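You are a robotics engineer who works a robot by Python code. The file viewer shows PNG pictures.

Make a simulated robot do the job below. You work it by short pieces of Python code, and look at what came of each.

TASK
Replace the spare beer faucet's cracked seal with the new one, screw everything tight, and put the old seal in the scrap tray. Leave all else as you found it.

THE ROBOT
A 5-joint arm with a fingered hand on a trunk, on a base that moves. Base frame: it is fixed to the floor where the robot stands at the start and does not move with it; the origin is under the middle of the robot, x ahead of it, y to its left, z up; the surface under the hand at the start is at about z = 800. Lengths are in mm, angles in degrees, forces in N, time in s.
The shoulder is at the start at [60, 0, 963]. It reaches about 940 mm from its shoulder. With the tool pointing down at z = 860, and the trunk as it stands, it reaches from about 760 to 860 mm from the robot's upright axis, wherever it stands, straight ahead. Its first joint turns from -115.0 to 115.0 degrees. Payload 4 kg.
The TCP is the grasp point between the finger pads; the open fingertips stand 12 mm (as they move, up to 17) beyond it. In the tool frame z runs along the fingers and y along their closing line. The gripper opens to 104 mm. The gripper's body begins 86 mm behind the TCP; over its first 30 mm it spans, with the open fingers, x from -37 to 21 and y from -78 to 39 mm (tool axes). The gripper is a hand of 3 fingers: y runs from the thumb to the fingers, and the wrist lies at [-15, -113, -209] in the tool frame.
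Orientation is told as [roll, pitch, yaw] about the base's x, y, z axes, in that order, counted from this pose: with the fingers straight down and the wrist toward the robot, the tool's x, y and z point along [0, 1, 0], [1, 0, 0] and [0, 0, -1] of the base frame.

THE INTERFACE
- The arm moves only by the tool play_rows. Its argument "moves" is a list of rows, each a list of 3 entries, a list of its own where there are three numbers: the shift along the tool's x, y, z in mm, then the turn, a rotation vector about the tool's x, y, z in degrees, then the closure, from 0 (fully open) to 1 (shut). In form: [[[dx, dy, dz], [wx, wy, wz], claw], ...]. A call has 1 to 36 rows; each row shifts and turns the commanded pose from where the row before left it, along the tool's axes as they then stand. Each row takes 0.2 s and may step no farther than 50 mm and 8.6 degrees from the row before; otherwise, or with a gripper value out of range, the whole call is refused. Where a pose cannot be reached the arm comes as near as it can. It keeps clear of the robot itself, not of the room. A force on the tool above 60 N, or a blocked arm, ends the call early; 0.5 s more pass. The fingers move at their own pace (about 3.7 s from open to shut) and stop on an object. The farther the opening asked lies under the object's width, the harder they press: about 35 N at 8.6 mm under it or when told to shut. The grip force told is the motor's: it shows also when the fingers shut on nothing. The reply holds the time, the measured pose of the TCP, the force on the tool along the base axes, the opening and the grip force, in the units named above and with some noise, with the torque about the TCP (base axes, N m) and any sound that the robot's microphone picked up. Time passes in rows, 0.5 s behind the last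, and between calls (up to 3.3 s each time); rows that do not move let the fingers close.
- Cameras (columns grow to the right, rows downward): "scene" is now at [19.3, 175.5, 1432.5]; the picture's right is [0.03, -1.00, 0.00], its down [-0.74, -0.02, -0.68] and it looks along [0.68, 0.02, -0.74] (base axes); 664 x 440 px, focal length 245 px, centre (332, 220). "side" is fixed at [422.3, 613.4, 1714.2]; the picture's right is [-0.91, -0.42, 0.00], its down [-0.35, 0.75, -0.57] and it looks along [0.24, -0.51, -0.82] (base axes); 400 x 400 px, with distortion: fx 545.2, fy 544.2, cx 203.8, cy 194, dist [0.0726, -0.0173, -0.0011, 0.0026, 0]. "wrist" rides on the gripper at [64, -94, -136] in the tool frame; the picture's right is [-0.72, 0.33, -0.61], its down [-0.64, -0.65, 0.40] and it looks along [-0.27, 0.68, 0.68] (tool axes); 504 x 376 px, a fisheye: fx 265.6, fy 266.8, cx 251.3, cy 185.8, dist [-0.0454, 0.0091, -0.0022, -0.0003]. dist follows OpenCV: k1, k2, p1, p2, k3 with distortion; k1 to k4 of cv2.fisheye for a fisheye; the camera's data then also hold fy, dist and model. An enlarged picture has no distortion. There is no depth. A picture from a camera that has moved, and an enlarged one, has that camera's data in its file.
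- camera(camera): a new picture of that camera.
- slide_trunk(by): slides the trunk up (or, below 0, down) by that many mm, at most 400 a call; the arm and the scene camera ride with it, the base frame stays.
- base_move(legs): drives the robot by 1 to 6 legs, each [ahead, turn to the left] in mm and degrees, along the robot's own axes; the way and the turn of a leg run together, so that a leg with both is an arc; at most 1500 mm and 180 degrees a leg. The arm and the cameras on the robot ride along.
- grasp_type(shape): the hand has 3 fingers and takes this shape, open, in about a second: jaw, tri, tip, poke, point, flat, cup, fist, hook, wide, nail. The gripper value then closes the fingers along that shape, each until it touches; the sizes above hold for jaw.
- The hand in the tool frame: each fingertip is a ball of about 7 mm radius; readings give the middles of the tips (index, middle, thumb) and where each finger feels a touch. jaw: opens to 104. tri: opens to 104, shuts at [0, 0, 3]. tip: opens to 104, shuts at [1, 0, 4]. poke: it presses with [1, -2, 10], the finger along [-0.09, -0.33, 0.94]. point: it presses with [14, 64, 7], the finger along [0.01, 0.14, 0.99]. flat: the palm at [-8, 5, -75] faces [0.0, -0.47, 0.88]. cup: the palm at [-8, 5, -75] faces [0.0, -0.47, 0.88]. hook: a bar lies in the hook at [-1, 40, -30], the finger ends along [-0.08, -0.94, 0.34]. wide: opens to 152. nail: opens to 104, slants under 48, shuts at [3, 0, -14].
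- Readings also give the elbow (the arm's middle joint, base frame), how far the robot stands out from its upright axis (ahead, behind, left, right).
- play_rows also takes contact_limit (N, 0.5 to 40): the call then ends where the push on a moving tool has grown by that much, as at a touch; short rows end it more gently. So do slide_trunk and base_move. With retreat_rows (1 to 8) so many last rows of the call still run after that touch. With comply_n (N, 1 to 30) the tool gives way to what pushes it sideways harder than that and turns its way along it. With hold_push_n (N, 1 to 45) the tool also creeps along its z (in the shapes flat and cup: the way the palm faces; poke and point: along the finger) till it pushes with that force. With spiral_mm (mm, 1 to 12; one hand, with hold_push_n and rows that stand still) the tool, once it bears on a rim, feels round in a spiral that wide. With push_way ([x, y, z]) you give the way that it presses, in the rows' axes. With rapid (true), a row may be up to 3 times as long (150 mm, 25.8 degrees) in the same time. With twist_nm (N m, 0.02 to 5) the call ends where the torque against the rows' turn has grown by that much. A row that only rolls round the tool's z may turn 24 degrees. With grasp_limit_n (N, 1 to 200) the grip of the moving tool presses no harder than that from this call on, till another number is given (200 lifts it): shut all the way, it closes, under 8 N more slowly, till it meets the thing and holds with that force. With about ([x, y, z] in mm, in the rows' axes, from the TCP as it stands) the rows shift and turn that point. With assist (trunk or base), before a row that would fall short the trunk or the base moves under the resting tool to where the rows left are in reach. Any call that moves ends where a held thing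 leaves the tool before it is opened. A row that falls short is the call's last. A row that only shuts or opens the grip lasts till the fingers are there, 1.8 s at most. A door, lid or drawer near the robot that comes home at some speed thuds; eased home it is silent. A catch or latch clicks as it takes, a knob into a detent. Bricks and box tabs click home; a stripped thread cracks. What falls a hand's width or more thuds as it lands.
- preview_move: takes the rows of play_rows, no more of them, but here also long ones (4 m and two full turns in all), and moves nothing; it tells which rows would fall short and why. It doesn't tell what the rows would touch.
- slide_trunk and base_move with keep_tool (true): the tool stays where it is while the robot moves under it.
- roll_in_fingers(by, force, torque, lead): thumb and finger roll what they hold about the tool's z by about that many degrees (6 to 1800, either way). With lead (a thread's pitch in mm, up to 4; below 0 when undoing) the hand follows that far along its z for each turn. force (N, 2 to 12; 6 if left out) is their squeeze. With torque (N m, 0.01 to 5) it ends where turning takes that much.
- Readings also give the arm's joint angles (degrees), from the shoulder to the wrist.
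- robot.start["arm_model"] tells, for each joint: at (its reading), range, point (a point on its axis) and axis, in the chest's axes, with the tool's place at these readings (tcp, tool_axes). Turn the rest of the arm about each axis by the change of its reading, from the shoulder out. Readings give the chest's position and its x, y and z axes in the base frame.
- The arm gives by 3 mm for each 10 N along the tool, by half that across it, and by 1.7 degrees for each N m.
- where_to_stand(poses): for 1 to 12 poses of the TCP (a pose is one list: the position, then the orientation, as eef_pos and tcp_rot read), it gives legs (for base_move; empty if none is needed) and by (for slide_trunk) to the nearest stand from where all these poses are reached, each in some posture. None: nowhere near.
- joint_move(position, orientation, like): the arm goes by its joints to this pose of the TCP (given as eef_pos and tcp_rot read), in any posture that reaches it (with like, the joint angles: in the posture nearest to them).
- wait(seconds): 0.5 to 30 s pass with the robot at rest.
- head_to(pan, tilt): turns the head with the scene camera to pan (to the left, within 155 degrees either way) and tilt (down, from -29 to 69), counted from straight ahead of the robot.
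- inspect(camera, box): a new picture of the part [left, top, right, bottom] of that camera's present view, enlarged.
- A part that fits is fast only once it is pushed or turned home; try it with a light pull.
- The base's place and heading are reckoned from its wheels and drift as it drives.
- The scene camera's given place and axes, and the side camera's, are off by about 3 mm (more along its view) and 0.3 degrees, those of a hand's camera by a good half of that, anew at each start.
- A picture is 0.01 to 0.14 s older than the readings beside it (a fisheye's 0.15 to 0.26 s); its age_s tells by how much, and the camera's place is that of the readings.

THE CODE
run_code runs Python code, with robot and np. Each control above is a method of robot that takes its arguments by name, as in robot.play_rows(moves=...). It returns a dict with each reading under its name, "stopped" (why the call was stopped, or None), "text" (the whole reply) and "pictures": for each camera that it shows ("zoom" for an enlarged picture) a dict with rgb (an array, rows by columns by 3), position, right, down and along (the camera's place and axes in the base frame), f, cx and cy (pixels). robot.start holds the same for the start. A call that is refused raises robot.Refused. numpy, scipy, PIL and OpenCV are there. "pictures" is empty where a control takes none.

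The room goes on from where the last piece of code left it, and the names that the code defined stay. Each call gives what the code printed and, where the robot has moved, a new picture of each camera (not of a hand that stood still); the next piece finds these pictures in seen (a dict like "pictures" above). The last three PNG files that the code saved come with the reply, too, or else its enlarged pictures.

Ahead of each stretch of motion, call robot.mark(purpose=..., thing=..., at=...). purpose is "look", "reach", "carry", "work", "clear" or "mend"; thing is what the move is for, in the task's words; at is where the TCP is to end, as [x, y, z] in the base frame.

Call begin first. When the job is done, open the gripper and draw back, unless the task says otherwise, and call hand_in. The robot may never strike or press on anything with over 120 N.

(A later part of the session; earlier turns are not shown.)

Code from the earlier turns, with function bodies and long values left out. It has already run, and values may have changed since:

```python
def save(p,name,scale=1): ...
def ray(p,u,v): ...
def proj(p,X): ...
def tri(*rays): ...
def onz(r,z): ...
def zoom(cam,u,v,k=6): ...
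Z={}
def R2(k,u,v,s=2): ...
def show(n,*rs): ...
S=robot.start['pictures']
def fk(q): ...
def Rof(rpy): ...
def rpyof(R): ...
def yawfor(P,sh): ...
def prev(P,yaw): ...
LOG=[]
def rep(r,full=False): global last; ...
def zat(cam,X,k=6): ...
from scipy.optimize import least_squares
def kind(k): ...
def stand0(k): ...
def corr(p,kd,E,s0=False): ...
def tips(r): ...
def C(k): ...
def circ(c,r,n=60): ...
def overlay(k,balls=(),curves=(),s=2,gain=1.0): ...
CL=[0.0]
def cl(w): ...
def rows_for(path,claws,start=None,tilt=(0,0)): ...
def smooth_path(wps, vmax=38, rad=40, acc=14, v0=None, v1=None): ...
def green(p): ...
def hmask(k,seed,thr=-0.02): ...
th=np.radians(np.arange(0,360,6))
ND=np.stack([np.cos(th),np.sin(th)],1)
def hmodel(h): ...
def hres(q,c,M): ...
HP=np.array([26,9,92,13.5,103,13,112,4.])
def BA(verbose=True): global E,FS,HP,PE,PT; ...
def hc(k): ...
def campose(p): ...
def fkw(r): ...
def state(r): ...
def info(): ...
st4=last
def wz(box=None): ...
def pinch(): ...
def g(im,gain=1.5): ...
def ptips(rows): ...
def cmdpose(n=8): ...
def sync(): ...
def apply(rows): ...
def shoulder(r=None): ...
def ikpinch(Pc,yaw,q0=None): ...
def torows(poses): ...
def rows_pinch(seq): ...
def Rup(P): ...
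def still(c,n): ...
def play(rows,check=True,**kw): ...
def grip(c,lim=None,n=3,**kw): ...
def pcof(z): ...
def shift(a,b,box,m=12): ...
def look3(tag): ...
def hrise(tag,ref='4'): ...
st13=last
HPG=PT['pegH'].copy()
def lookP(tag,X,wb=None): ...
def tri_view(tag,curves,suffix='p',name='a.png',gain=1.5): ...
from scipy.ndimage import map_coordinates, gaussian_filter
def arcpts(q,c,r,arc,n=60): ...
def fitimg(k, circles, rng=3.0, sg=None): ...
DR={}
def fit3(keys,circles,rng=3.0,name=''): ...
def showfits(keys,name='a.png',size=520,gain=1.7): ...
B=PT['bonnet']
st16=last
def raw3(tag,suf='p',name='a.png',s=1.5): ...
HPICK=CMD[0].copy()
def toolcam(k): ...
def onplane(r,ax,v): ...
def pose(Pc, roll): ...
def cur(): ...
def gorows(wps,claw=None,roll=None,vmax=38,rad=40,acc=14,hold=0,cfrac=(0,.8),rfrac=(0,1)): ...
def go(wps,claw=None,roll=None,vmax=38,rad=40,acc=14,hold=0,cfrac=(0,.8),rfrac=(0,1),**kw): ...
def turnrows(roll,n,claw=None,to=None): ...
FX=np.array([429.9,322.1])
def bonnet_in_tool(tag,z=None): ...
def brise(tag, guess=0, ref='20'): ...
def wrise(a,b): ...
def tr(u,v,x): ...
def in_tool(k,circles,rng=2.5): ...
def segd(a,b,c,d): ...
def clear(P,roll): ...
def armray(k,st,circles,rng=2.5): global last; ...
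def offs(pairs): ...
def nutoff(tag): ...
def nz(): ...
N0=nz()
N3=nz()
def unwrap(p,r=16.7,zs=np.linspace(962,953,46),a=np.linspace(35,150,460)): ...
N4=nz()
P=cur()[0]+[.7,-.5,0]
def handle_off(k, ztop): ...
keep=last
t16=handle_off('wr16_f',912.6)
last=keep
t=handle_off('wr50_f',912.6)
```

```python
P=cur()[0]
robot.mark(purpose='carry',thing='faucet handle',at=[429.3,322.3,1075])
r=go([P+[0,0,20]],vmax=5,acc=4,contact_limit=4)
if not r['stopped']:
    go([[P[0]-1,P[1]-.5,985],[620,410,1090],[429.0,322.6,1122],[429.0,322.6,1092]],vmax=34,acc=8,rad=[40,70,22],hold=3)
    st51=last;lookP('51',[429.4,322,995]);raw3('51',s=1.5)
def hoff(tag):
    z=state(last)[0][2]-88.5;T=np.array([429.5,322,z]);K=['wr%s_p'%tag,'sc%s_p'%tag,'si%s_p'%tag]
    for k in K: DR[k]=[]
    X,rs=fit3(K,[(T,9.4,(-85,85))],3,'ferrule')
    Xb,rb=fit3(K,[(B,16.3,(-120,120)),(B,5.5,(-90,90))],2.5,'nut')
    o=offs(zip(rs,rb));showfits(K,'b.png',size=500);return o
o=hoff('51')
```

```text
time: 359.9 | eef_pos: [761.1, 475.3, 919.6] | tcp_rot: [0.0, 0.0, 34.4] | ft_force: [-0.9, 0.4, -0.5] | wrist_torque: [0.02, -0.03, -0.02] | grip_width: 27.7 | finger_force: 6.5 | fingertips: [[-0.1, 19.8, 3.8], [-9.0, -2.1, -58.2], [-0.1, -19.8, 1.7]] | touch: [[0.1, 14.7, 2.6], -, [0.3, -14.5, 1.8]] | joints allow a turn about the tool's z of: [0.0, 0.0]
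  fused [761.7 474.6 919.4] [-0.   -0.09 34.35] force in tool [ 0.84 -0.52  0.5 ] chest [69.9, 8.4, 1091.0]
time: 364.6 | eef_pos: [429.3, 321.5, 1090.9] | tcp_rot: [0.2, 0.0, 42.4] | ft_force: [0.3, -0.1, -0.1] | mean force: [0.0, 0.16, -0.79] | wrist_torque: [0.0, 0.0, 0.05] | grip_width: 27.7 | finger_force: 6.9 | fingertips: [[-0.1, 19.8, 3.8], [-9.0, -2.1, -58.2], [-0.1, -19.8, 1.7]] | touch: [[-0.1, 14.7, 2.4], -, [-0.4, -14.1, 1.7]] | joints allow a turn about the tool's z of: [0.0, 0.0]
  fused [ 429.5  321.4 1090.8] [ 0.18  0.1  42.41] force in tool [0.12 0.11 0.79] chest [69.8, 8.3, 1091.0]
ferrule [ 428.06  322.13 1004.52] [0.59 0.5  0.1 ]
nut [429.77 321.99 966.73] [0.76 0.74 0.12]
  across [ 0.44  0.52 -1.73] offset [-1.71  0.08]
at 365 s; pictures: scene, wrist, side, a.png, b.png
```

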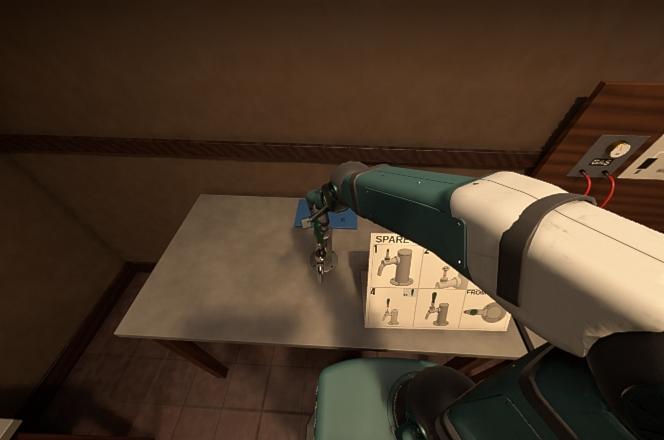

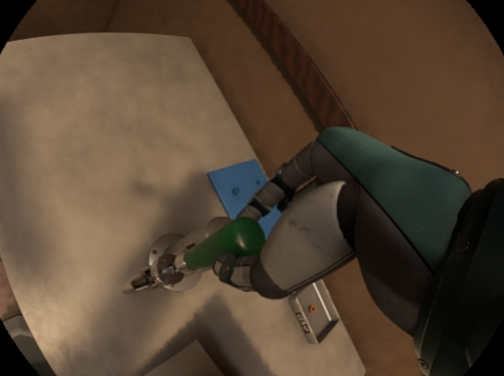

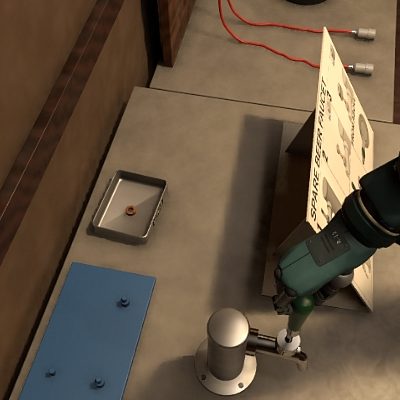

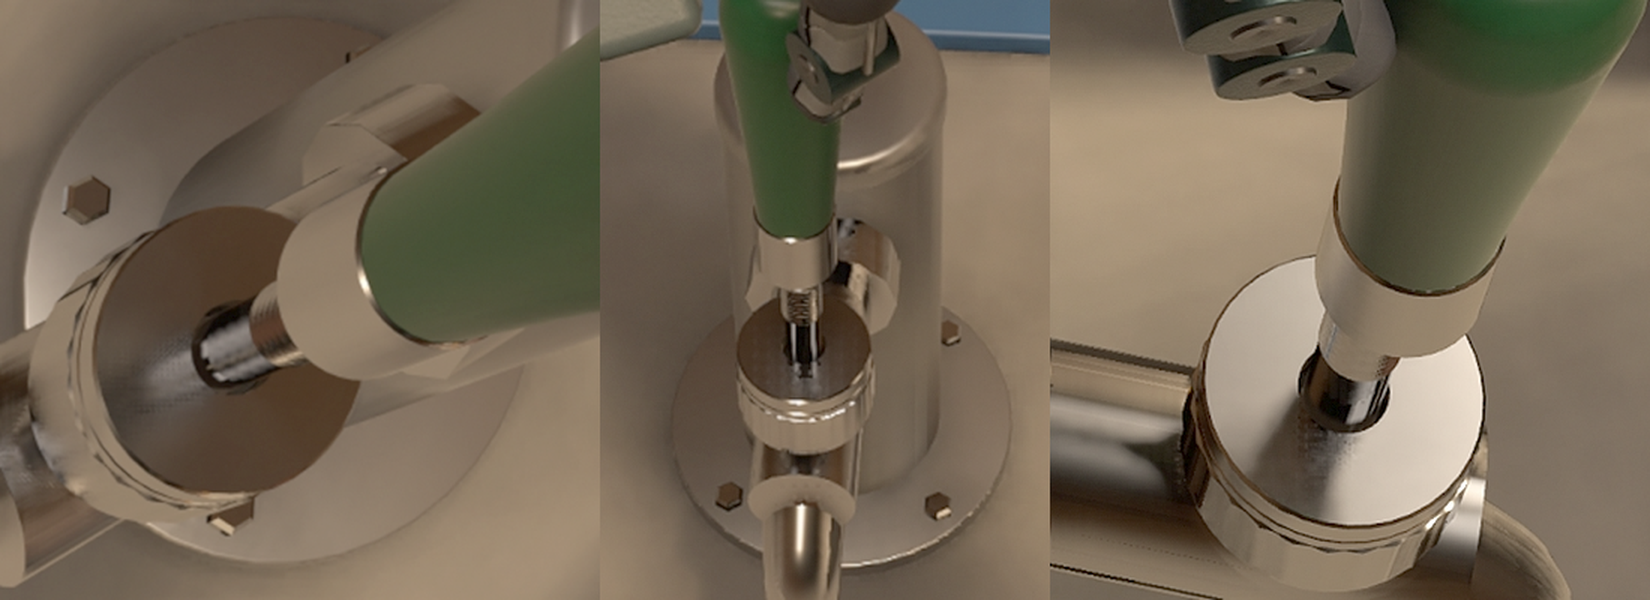

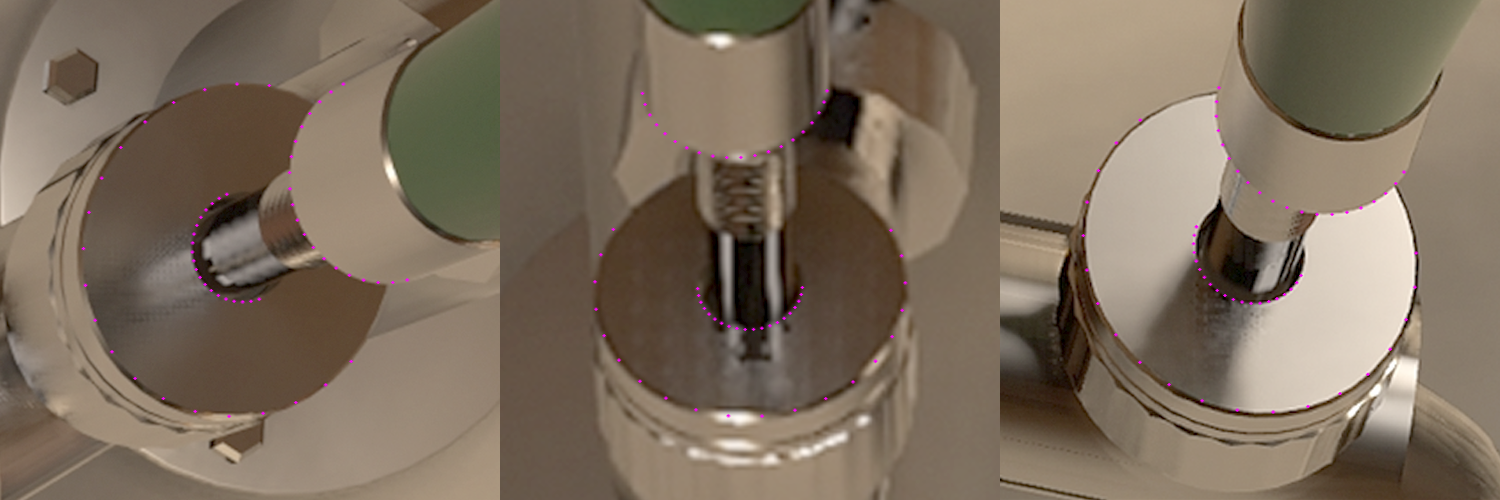

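```python
P=cur()[0]+[1.5,-.1,-4.5]
go([P],vmax=3,acc=3,hold=2)
lookP('52',[429.4,322,995]);o=hoff('52')
if np.linalg.norm(o)<1.0:
    P=cur()[0]+np.r_[-.8*o,-1.0]
    r=go([P,[P[0],P[1],1074.3]],vmax=2.5,acc=1.5,rad=1,contact_limit=4,hold=2)
    st53=last;look3('53');hrise('53');raw3('53','f',s=1.4)
```

```text
time: 365.7 | eef_pos: [430.8, 322.8, 1087.4] | tcp_rot: [0.2, 0.0, 42.4] | ft_force: [-1.4, -1.0, -1.2] | mean force: [0.22, 0.09, -0.39] | wrist_torque: [-0.02, 0.02, 0.05] | grip_width: 27.7 | finger_force: 7.1 | fingertips: [[-0.1, 19.8, 3.8], [-9.0, -2.1, -58.2], [-0.1, -19.8, 1.7]] | touch: [[-0.4, 15.1, 3.4], -, [-0.3, -13.3, 2.2]] | joints allow a turn about the tool's z of: [0.0, 0.0]
  fused [ 430.9  321.9 1086.6] [ 0.12  0.1  42.39] force in tool [-0.08  0.22  0.39] chest [69.8, 8.3, 1091.0]
ferrule [429.18 322.69 999.81] [0.69 0.21 0.53]
nut [429.28 322.38 966.51] [0.62 0.24 0.69]
  across [ 0.35  0.13 -0.19] offset [-0.17  0.21]
time: 367.8 | eef_pos: [429.9, 321.1, 1075.1] | tcp_rot: [0.1, 0.1, 42.6] | ft_force: [-2.9, -0.3, -1.5] | mean force: [-1.71, 0.11, -1.23] | wrist_torque: [0.02, -0.02, 0.0] | grip_width: 27.9 | finger_force: 6.7 | fingertips: [[0.7, 19.0, 3.5], [-9.0, -2.1, -58.2], [0.0, -19.9, 3.9]] | touch: [[-0.3, 13.3, 3.1], -, [0.1, -15.0, 2.3]] | joints allow a turn about the tool's z of: [0.0, 0.0]
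  fused [ 430.9  321.8 1074.5] [ 1.10e-01 -1.00e-02  4.24e+01] force in tool [ 1.23 -1.19  1.23] chest [69.6, 8.2, 1091.0]
   sc rise 6.44 across px -0.85 0.97 0.86
   si rise 6.34 across px -0.02 0.94 0.87
at 368 s; pictures: scene, wrist, side, b.png, a.png
```

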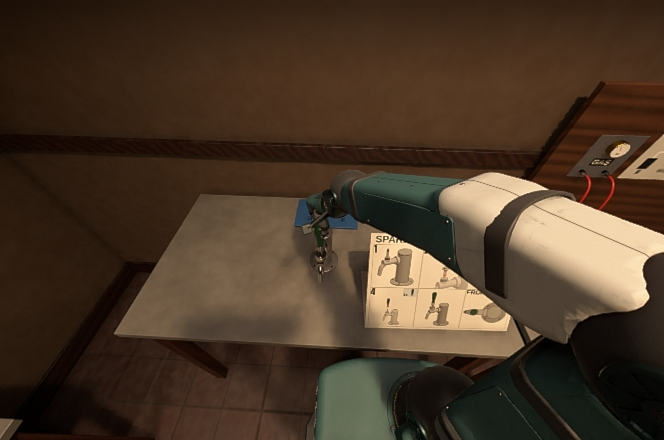

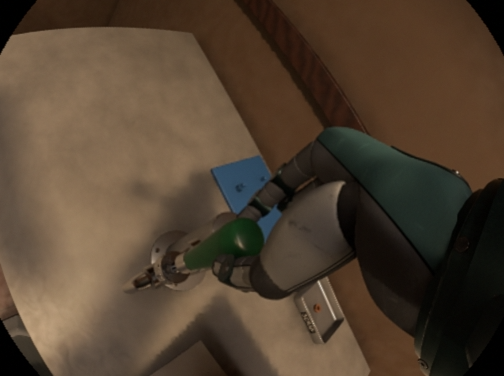

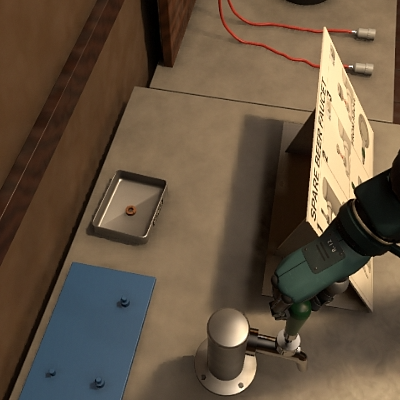

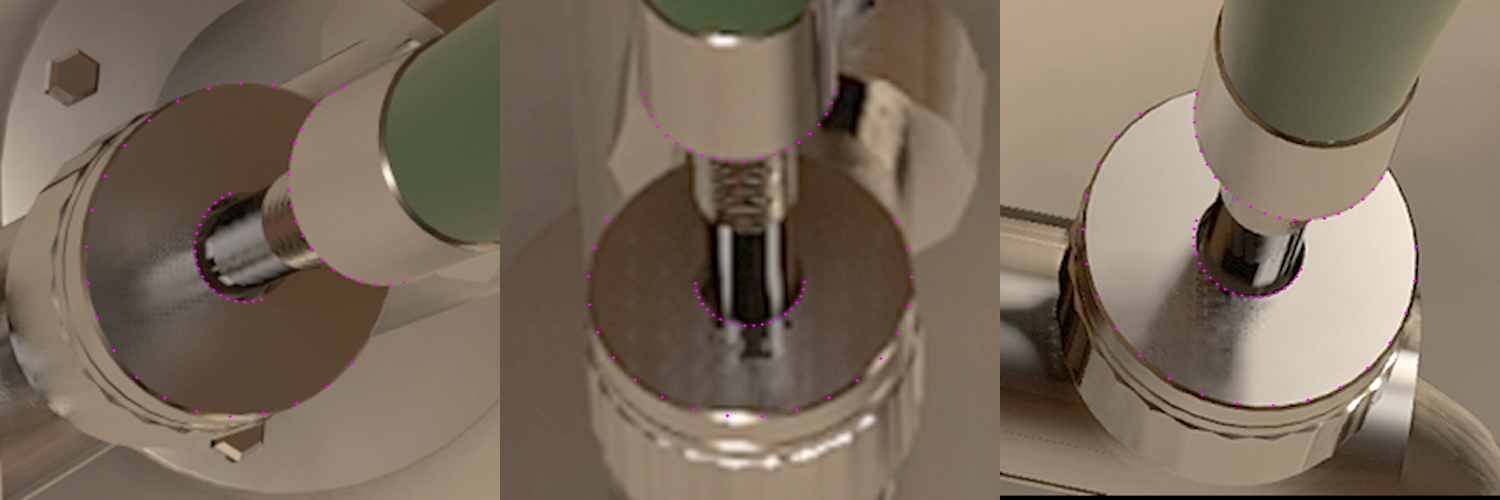

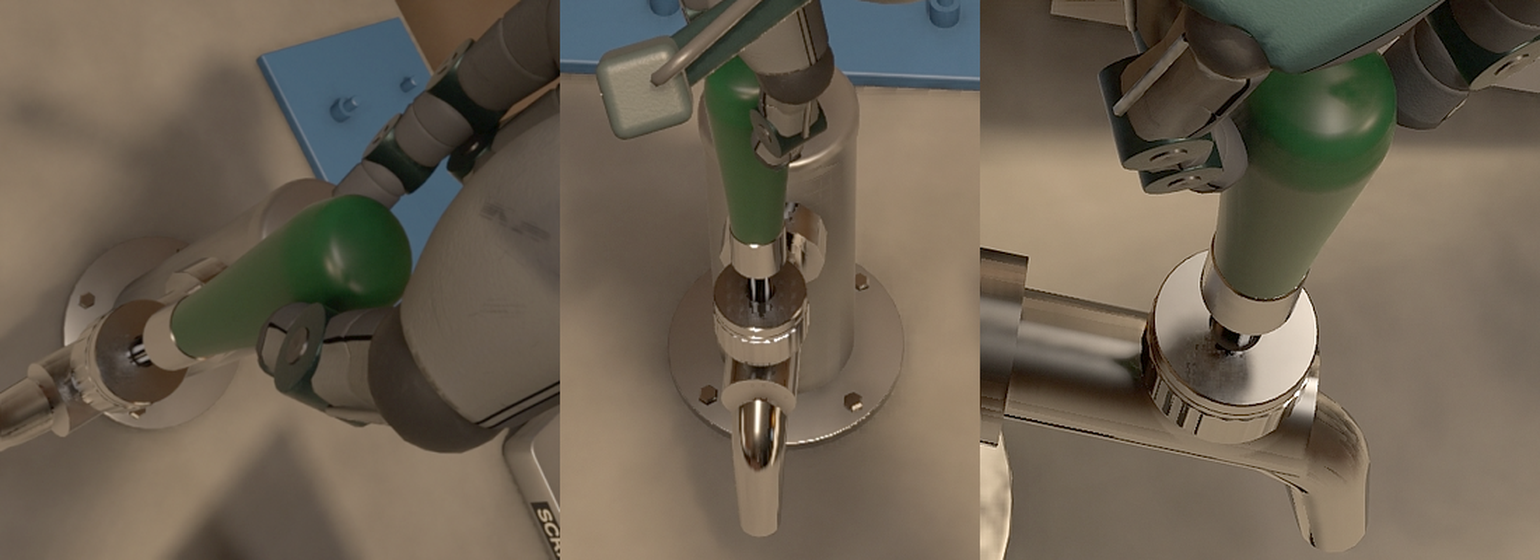

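```python
P=cur()[0]+[-.7,0,-.8]
robot.mark(purpose='work',thing='faucet handle',at=[P[0],P[1],1071])
play(turnrows(0,1,to=P))
def hrise2(tag):
    a=Z['si4_f'];b=Z['si%s_f'%tag];s1,c1=shift(a,b,(175,205,220,232),24)
    dz=(proj(a,[*FX,1000])-proj(a,[*FX,999]))[0];h=s1@dz/(dz@dz);print('   rise %.2f across %.2f px (%.2f)'%(h,(dz[0]*s1[1]-dz[1]*s1[0])/np.linalg.norm(dz),c1));return h
hrise2('53')
r=rep(robot.roll_in_fingers(by=240,force=6));info()
look3('54');hrise2('54');raw3('54','f',s=1.2)
```

```text
time: 368.2 | eef_pos: [429.6, 321.2, 1075.0] | tcp_rot: [0.1, 0.0, 42.6] | ft_force: [-0.7, 0.3, 0.1] | wrist_torque: [0.0, 0.0, -0.01] | grip_width: 28.0 | finger_force: 7.4 | fingertips: [[0.7, 19.0, 3.5], [-9.0, -2.1, -58.2], [1.3, -20.2, 2.5]] | touch: [[0.4, 15.6, 3.1], -, [0.4, -15.1, 1.8]] | joints allow a turn about the tool's z of: [0.0, 0.0]
  fused [ 430.4  322.  1074. ] [ 0.12 -0.   42.49] force in tool [ 0.69 -0.31 -0.1 ] chest [69.7, 8.2, 1091.0]
   rise 6.40 across 0.21 px (0.94)
time: 382.8 | eef_pos: [429.4, 321.3, 1074.7] | tcp_rot: [0.1, 0.0, 42.6] | ft_force: [0.0, 0.7, 0.0] | wrist_torque: [0.0, -0.01, -0.03] | grip_width: 32.2 | finger_force: 0.1 | fingertips: [[9.4, 21.3, 3.8], [-9.3, -2.9, -50.7], [-8.4, -23.3, 2.7]] | fingers rolled: 238.0 | strokes: 7
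  fused [ 430.4  322.1 1073.9] [ 0.12  0.   42.5 ] force in tool [0.52 0.47 0.  ] chest [69.8, 8.2, 1091.0]
   rise 4.90 across 0.18 px (0.97)
at 383 s; pictures: scene, wrist, side, a.png
```

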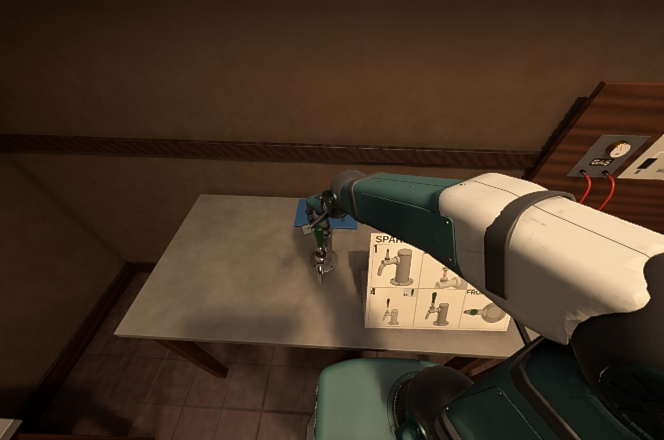

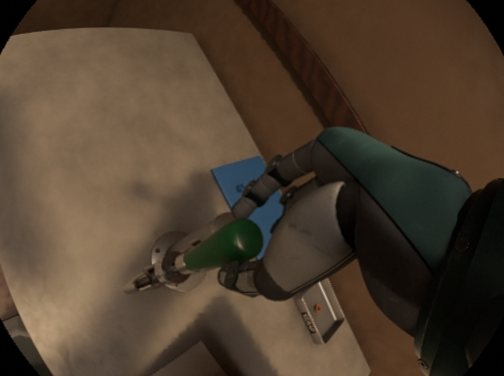

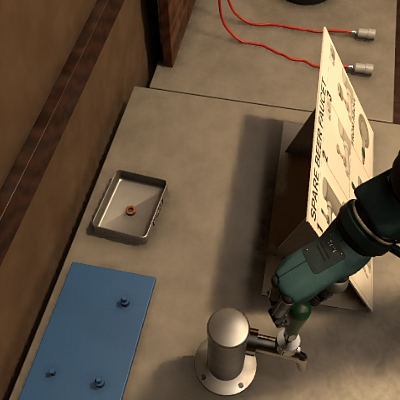

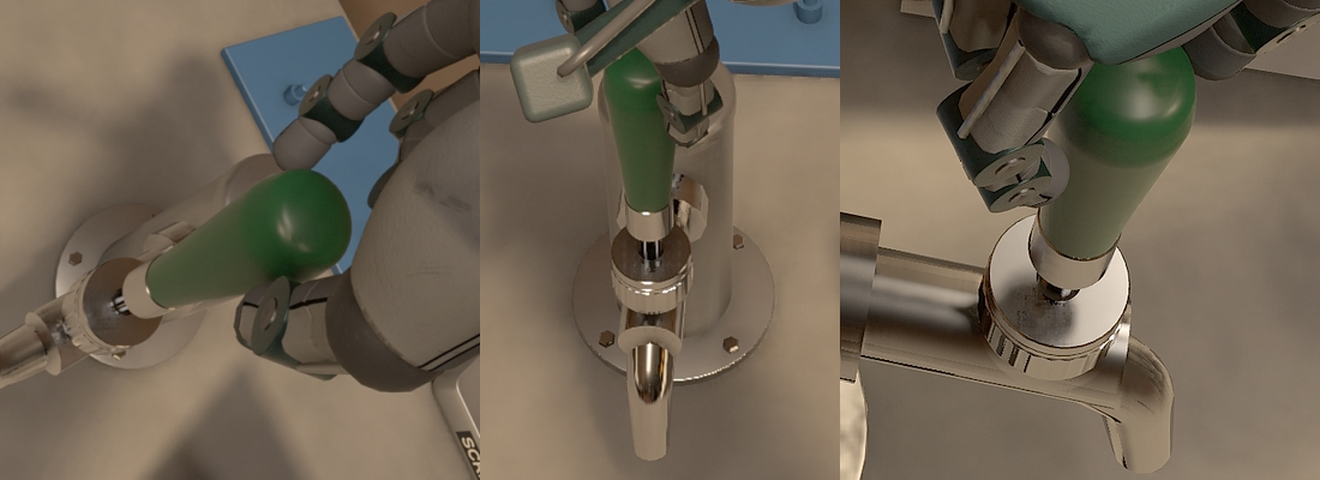

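```python
sync();P=cur()[0]+[0,0,-2.2];CL[0]=cl(34)
play(turnrows(0,1,to=P))
r=rep(robot.roll_in_fingers(by=400,force=6));look3('55');h=hrise2('55')
if not (r['stopped'] and 'hard' in r['stopped']):
    r=rep(robot.roll_in_fingers(by=float(min(400,round((h-.35)/1.5*238))),force=6));look3('56');h=hrise2('56')
if h<1.0:
    r=rep(robot.roll_in_fingers(by=200,force=12));info();look3('57');hrise2('57');raw3('57','f',s=1.2)
```

```text
cmd [ 429.93  322.47 1073.51] [ 1.000e-02 -1.000e-02  4.268e+01]
time: 383.4 | eef_pos: [430.8, 323.1, 1070.6] | tcp_rot: [0.1, 0.0, 42.6] | ft_force: [0.5, -0.2, 0.0] | wrist_torque: [0.03, 0.0, 0.01] | grip_width: 32.1 | finger_force: 0.1 | fingertips: [[0.0, 25.1, 3.4], [-8.6, -2.5, -47.2], [0.2, -24.4, 2.9]] | joints allow a turn about the tool's z of: [0.0, 0.0]
  fused [ 430.9  322.7 1071.1] [1.200e-01 1.000e-02 4.249e+01] force in tool [-0.49  0.23 -0.  ] chest [69.8, 8.3, 1091.0]
time: 407.9 | eef_pos: [430.5, 322.8, 1070.4] | tcp_rot: [0.1, 0.0, 42.6] | ft_force: [-0.2, -0.1, 0.7] | mean force: [0.0, 0.56, -0.09] | wrist_torque: [0.01, 0.01, -0.02] | grip_width: 25.8 | finger_force: 0.0 | fingertips: [[5.5, 23.2, 5.7], [-8.0, -2.5, -51.0], [-6.4, -23.0, 4.4]] | fingers rolled: 400.0 | strokes: 11
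   rise 2.28 across 0.17 px (0.97)
time: 428.6 | eef_pos: [430.5, 322.8, 1070.3] | tcp_rot: [0.1, 0.0, 42.6] | ft_force: [-0.4, 0.5, -0.3] | mean force: [-0.45, -0.15, 0.13] | wrist_torque: [0.0, -0.01, 0.02] | grip_width: 33.1 | finger_force: 0.0 | fingertips: [[6.2, 22.8, 3.9], [-9.4, -2.2, -50.1], [-6.5, -23.1, 2.9]] | fingers rolled: 306.0 | strokes: 9
   rise 0.27 across -0.40 px (0.96)
time: 437.7 | eef_pos: [430.5, 322.9, 1070.3] | tcp_rot: [0.2, 0.0, 42.6] | ft_force: [-0.5, -0.4, -0.7] | mean force: [-1.04, -0.98, 0.11] | wrist_torque: [-0.03, -0.04, -0.01] | grip_width: 34.7 | finger_force: 0.1 | fingertips: [[0.1, 24.0, 2.9], [-9.4, -2.2, -50.1], [0.8, -23.4, 2.6]] | fingers rolled: 90.0 | strokes: 3 | stopped: it turns too hard, or the strokes slip, at about 0.31 N m
  fused [ 430.7  322.5 1071.2] [ 0.06 -0.1  42.58] force in tool [-0.02 -1.43 -0.11] chest [69.8, 8.2, 1091.0]
   rise 0.00 across 0.00 px (0.99)
at 438 s; pictures: scene, wrist, side, a.png
```

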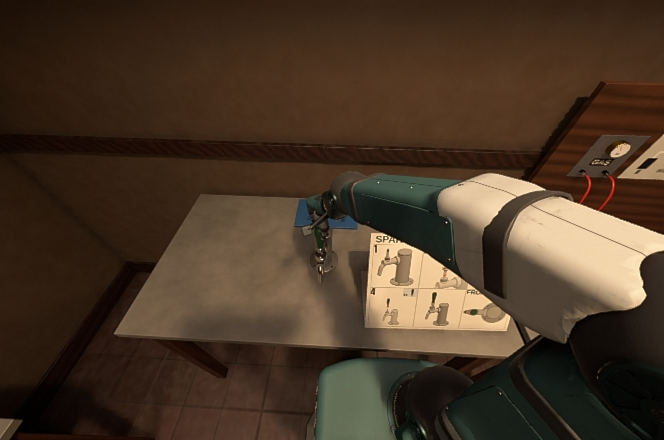

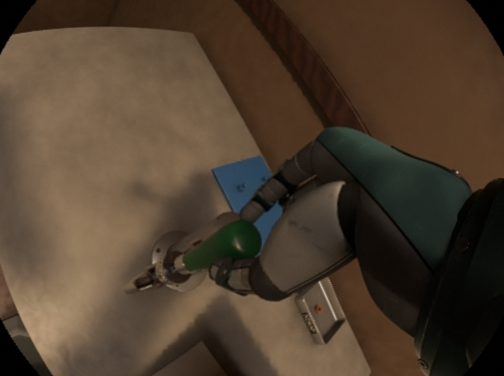

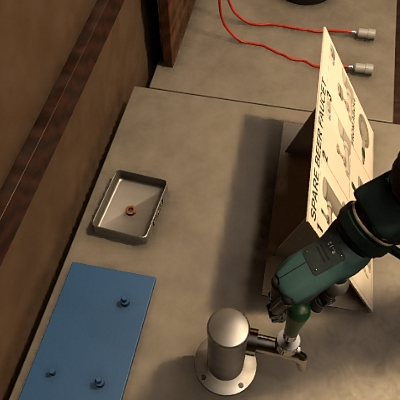

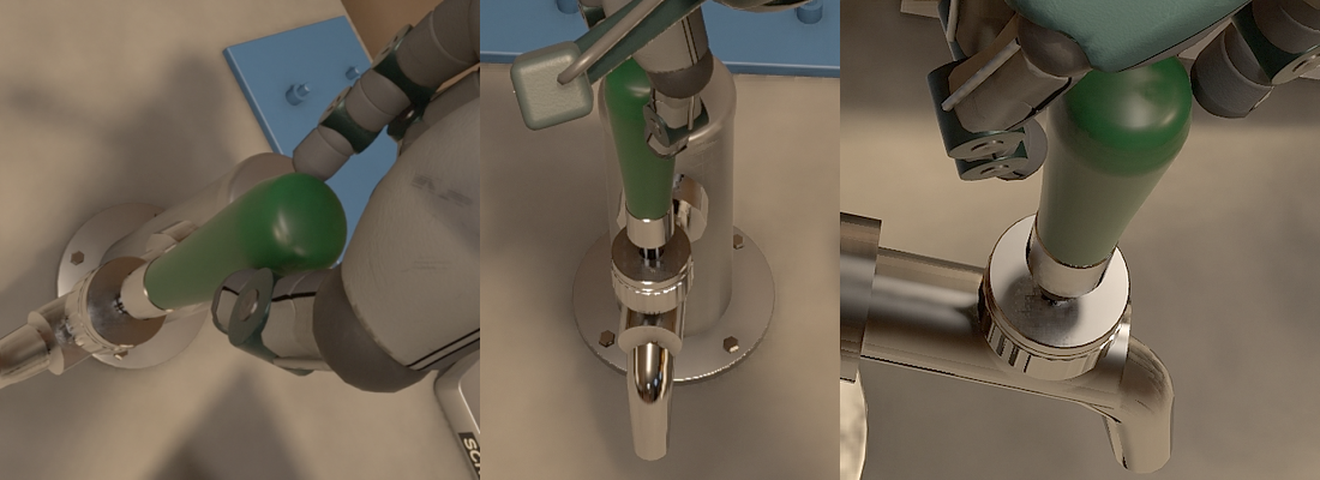

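```python
def fine(a,b,z,r,arc):
    q=corr(a,2,E);u,n=arcpts(q,np.array([429.4,322,z]),r,arc,80)
    P_=(u[:,None]+n[:,None]*np.linspace(-3,3,13)[None,:,None]).reshape(-1,2)
    dz=(proj(a,[*FX,z+1])-proj(a,[*FX,z]))[0]
    def samp(p,d):
        im=gaussian_filter(np.log(p['rgb'].astype(float)+8),(.7,.7,0))
        v=np.stack([map_coordinates(im[...,i],[P_[:,1]+d[1]-.5,P_[:,0]+d[0]-.5],order=3) for i in range(3)],-1).reshape(80,13,3)
        v=v-v.mean(1,keepdims=True);return v/np.sqrt((v**2).sum((1,2),keepdims=True)+.05)
    A=samp(a,[0,0]);hs=np.linspace(-.5,.5,101)
    return round(float(hs[np.argmin([np.sqrt(((samp(b,h*dz)-A)**2).sum((1,2))+1e-3).sum() for h in hs])]),2)
for t in('si_f','si7_f','si56_f','si57_f'):
    print(t,'handle',fine(Z['si4_f'],Z[t],998.5,9.2,(-70,70)),fine(Z['si4_f'],Z[t],981,9.4,(-60,60)),'nut',fine(Z['si4_f'],Z[t],965.9,16.3,(-60,60)),fine(Z['si4_f'],Z[t],961,16.6,(-50,50)))
print([l['text'].split('\n')[-1] for l in LOG if any(w in l['text'].lower() for w in('sound','crack','thud','click','heard'))])
```

```text
si_f handle -0.06 0.03 nut -0.14 0.0
si7_f handle -0.06 0.0 nut -0.01 0.0
si56_f handle 0.3 0.35 nut -0.01 0.01
si57_f handle -0.02 0.03 nut -0.01 0.01
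[]
at 438 s; pictures: none, as the robot has not moved
```

```python
sync();P=cur()[0];CL[0]=cl(35)
robot.mark(purpose='clear',thing='faucet handle',at=[470,270,1210])
rows=still(cl(48),1);CL[0]=cl(48)
rows+=gorows([[P[0],P[1],1160],[470,270,1210]],claw=0.0,cfrac=(0,.9),rad=40,acc=9,vmax=30,hold=3)
play(rows)
Z['si58_f']=zoom('side',292,333,5);Z['sc58_f']=zoom('scene',322,252,6);Z['si58_t']=zoom('side',130,208,4)
save(g(np.hstack([Z['si_f']['rgb'],Z['si58_f']['rgb'],Z['si58_t']['rgb']]),1.2),'a.png',1.4)
save(g(np.hstack([Z['sc1_f']['rgb'][:,200:450],Z['sc58_f']['rgb'][:,200:450]]),1.2),'b.png',2)
print('handle',fine(Z['si_f'],Z['si58_f'],998.5,9.2,(-70,70)),fine(Z['si_f'],Z['si58_f'],981,9.4,(-60,60)),fine(Z['si_f'],Z['si58_f'],1077,13.8,(120,240)),'nut',fine(Z['si_f'],Z['si58_f'],965.9,16.3,(-60,60)))
now=robot.camera(camera='side')['pictures']['side']
for n,b in(('sign',(290,180,372,310)),('sign top',(315,24,345,70)),('tray',(88,215,160,248)),('mat',(60,258,160,285))): print(n,shift(S['side'],now,b,6))
```

```text
cmd [ 429.89  322.59 1071.18] [ 0.    0.   42.71]
time: 440.9 | eef_pos: [470.2, 269.8, 1210.5] | tcp_rot: [-0.3, 0.0, 34.0] | ft_force: [-0.1, 0.6, 0.5] | mean force: [0.08, -0.13, 0.01] | wrist_torque: [-0.02, -0.02, 0.02] | grip_width: 99.2 | finger_force: 0.1 | fingertips: [[0.4, 57.6, 1.5], [-9.0, -3.0, -47.8], [1.5, -60.0, 1.4]] | joints allow a turn about the tool's z of: [0.0, 0.0]
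  fused [ 470.9  269.8 1211.2] [-0.18 -0.1  33.99] force in tool [-0.15 -0.01 -0.01] chest [69.8, 8.2, 1091.0]
handle 0.01 0.01 -0.05 nut 0.01
sign (array([0., 0.]), 0.8269669413566589)
sign top (array([ 6., -6.]), 0.3977850079536438)
tray (array([0., 0.]), 0.8394894003868103)
mat (array([0., 0.]), 0.9379526972770691)
at 441 s; pictures: scene, wrist, side, a.png, b.png
```

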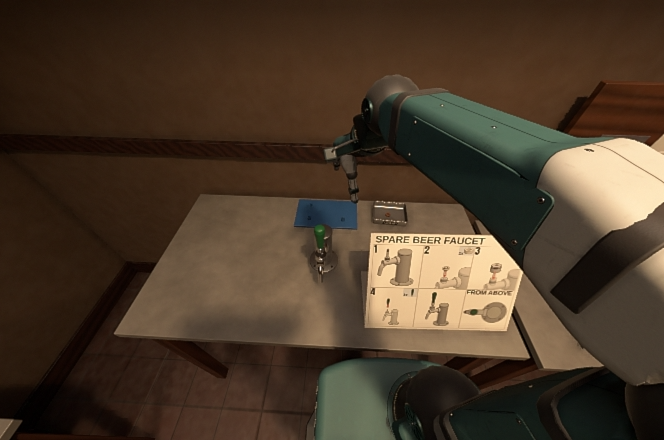

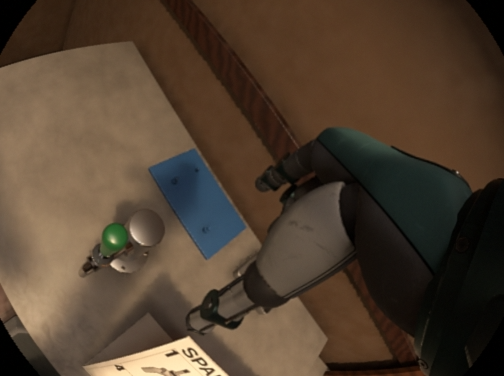

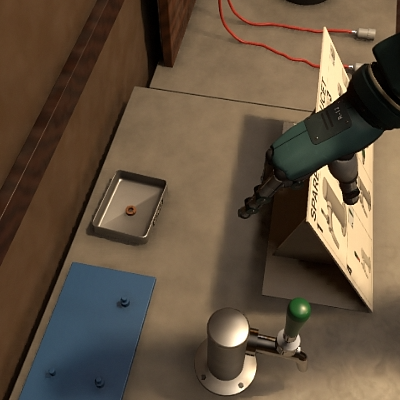

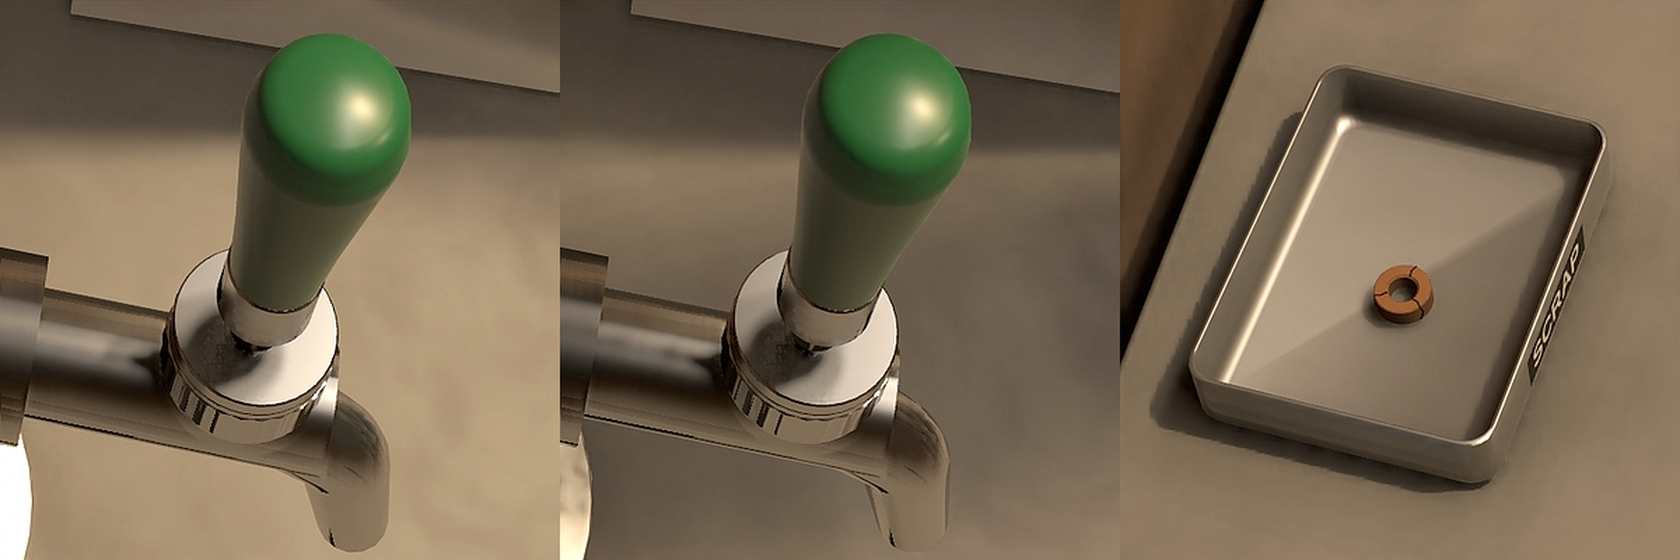

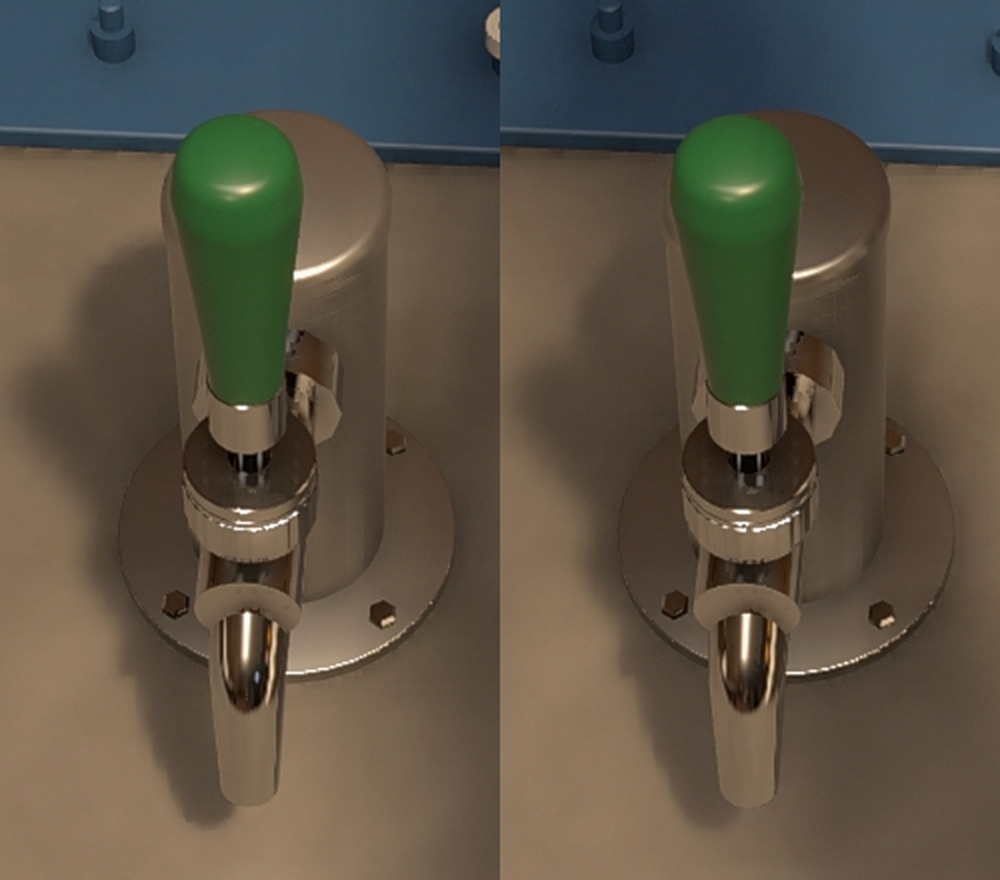

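Request:
hand_in()

```text
Handed in.
```

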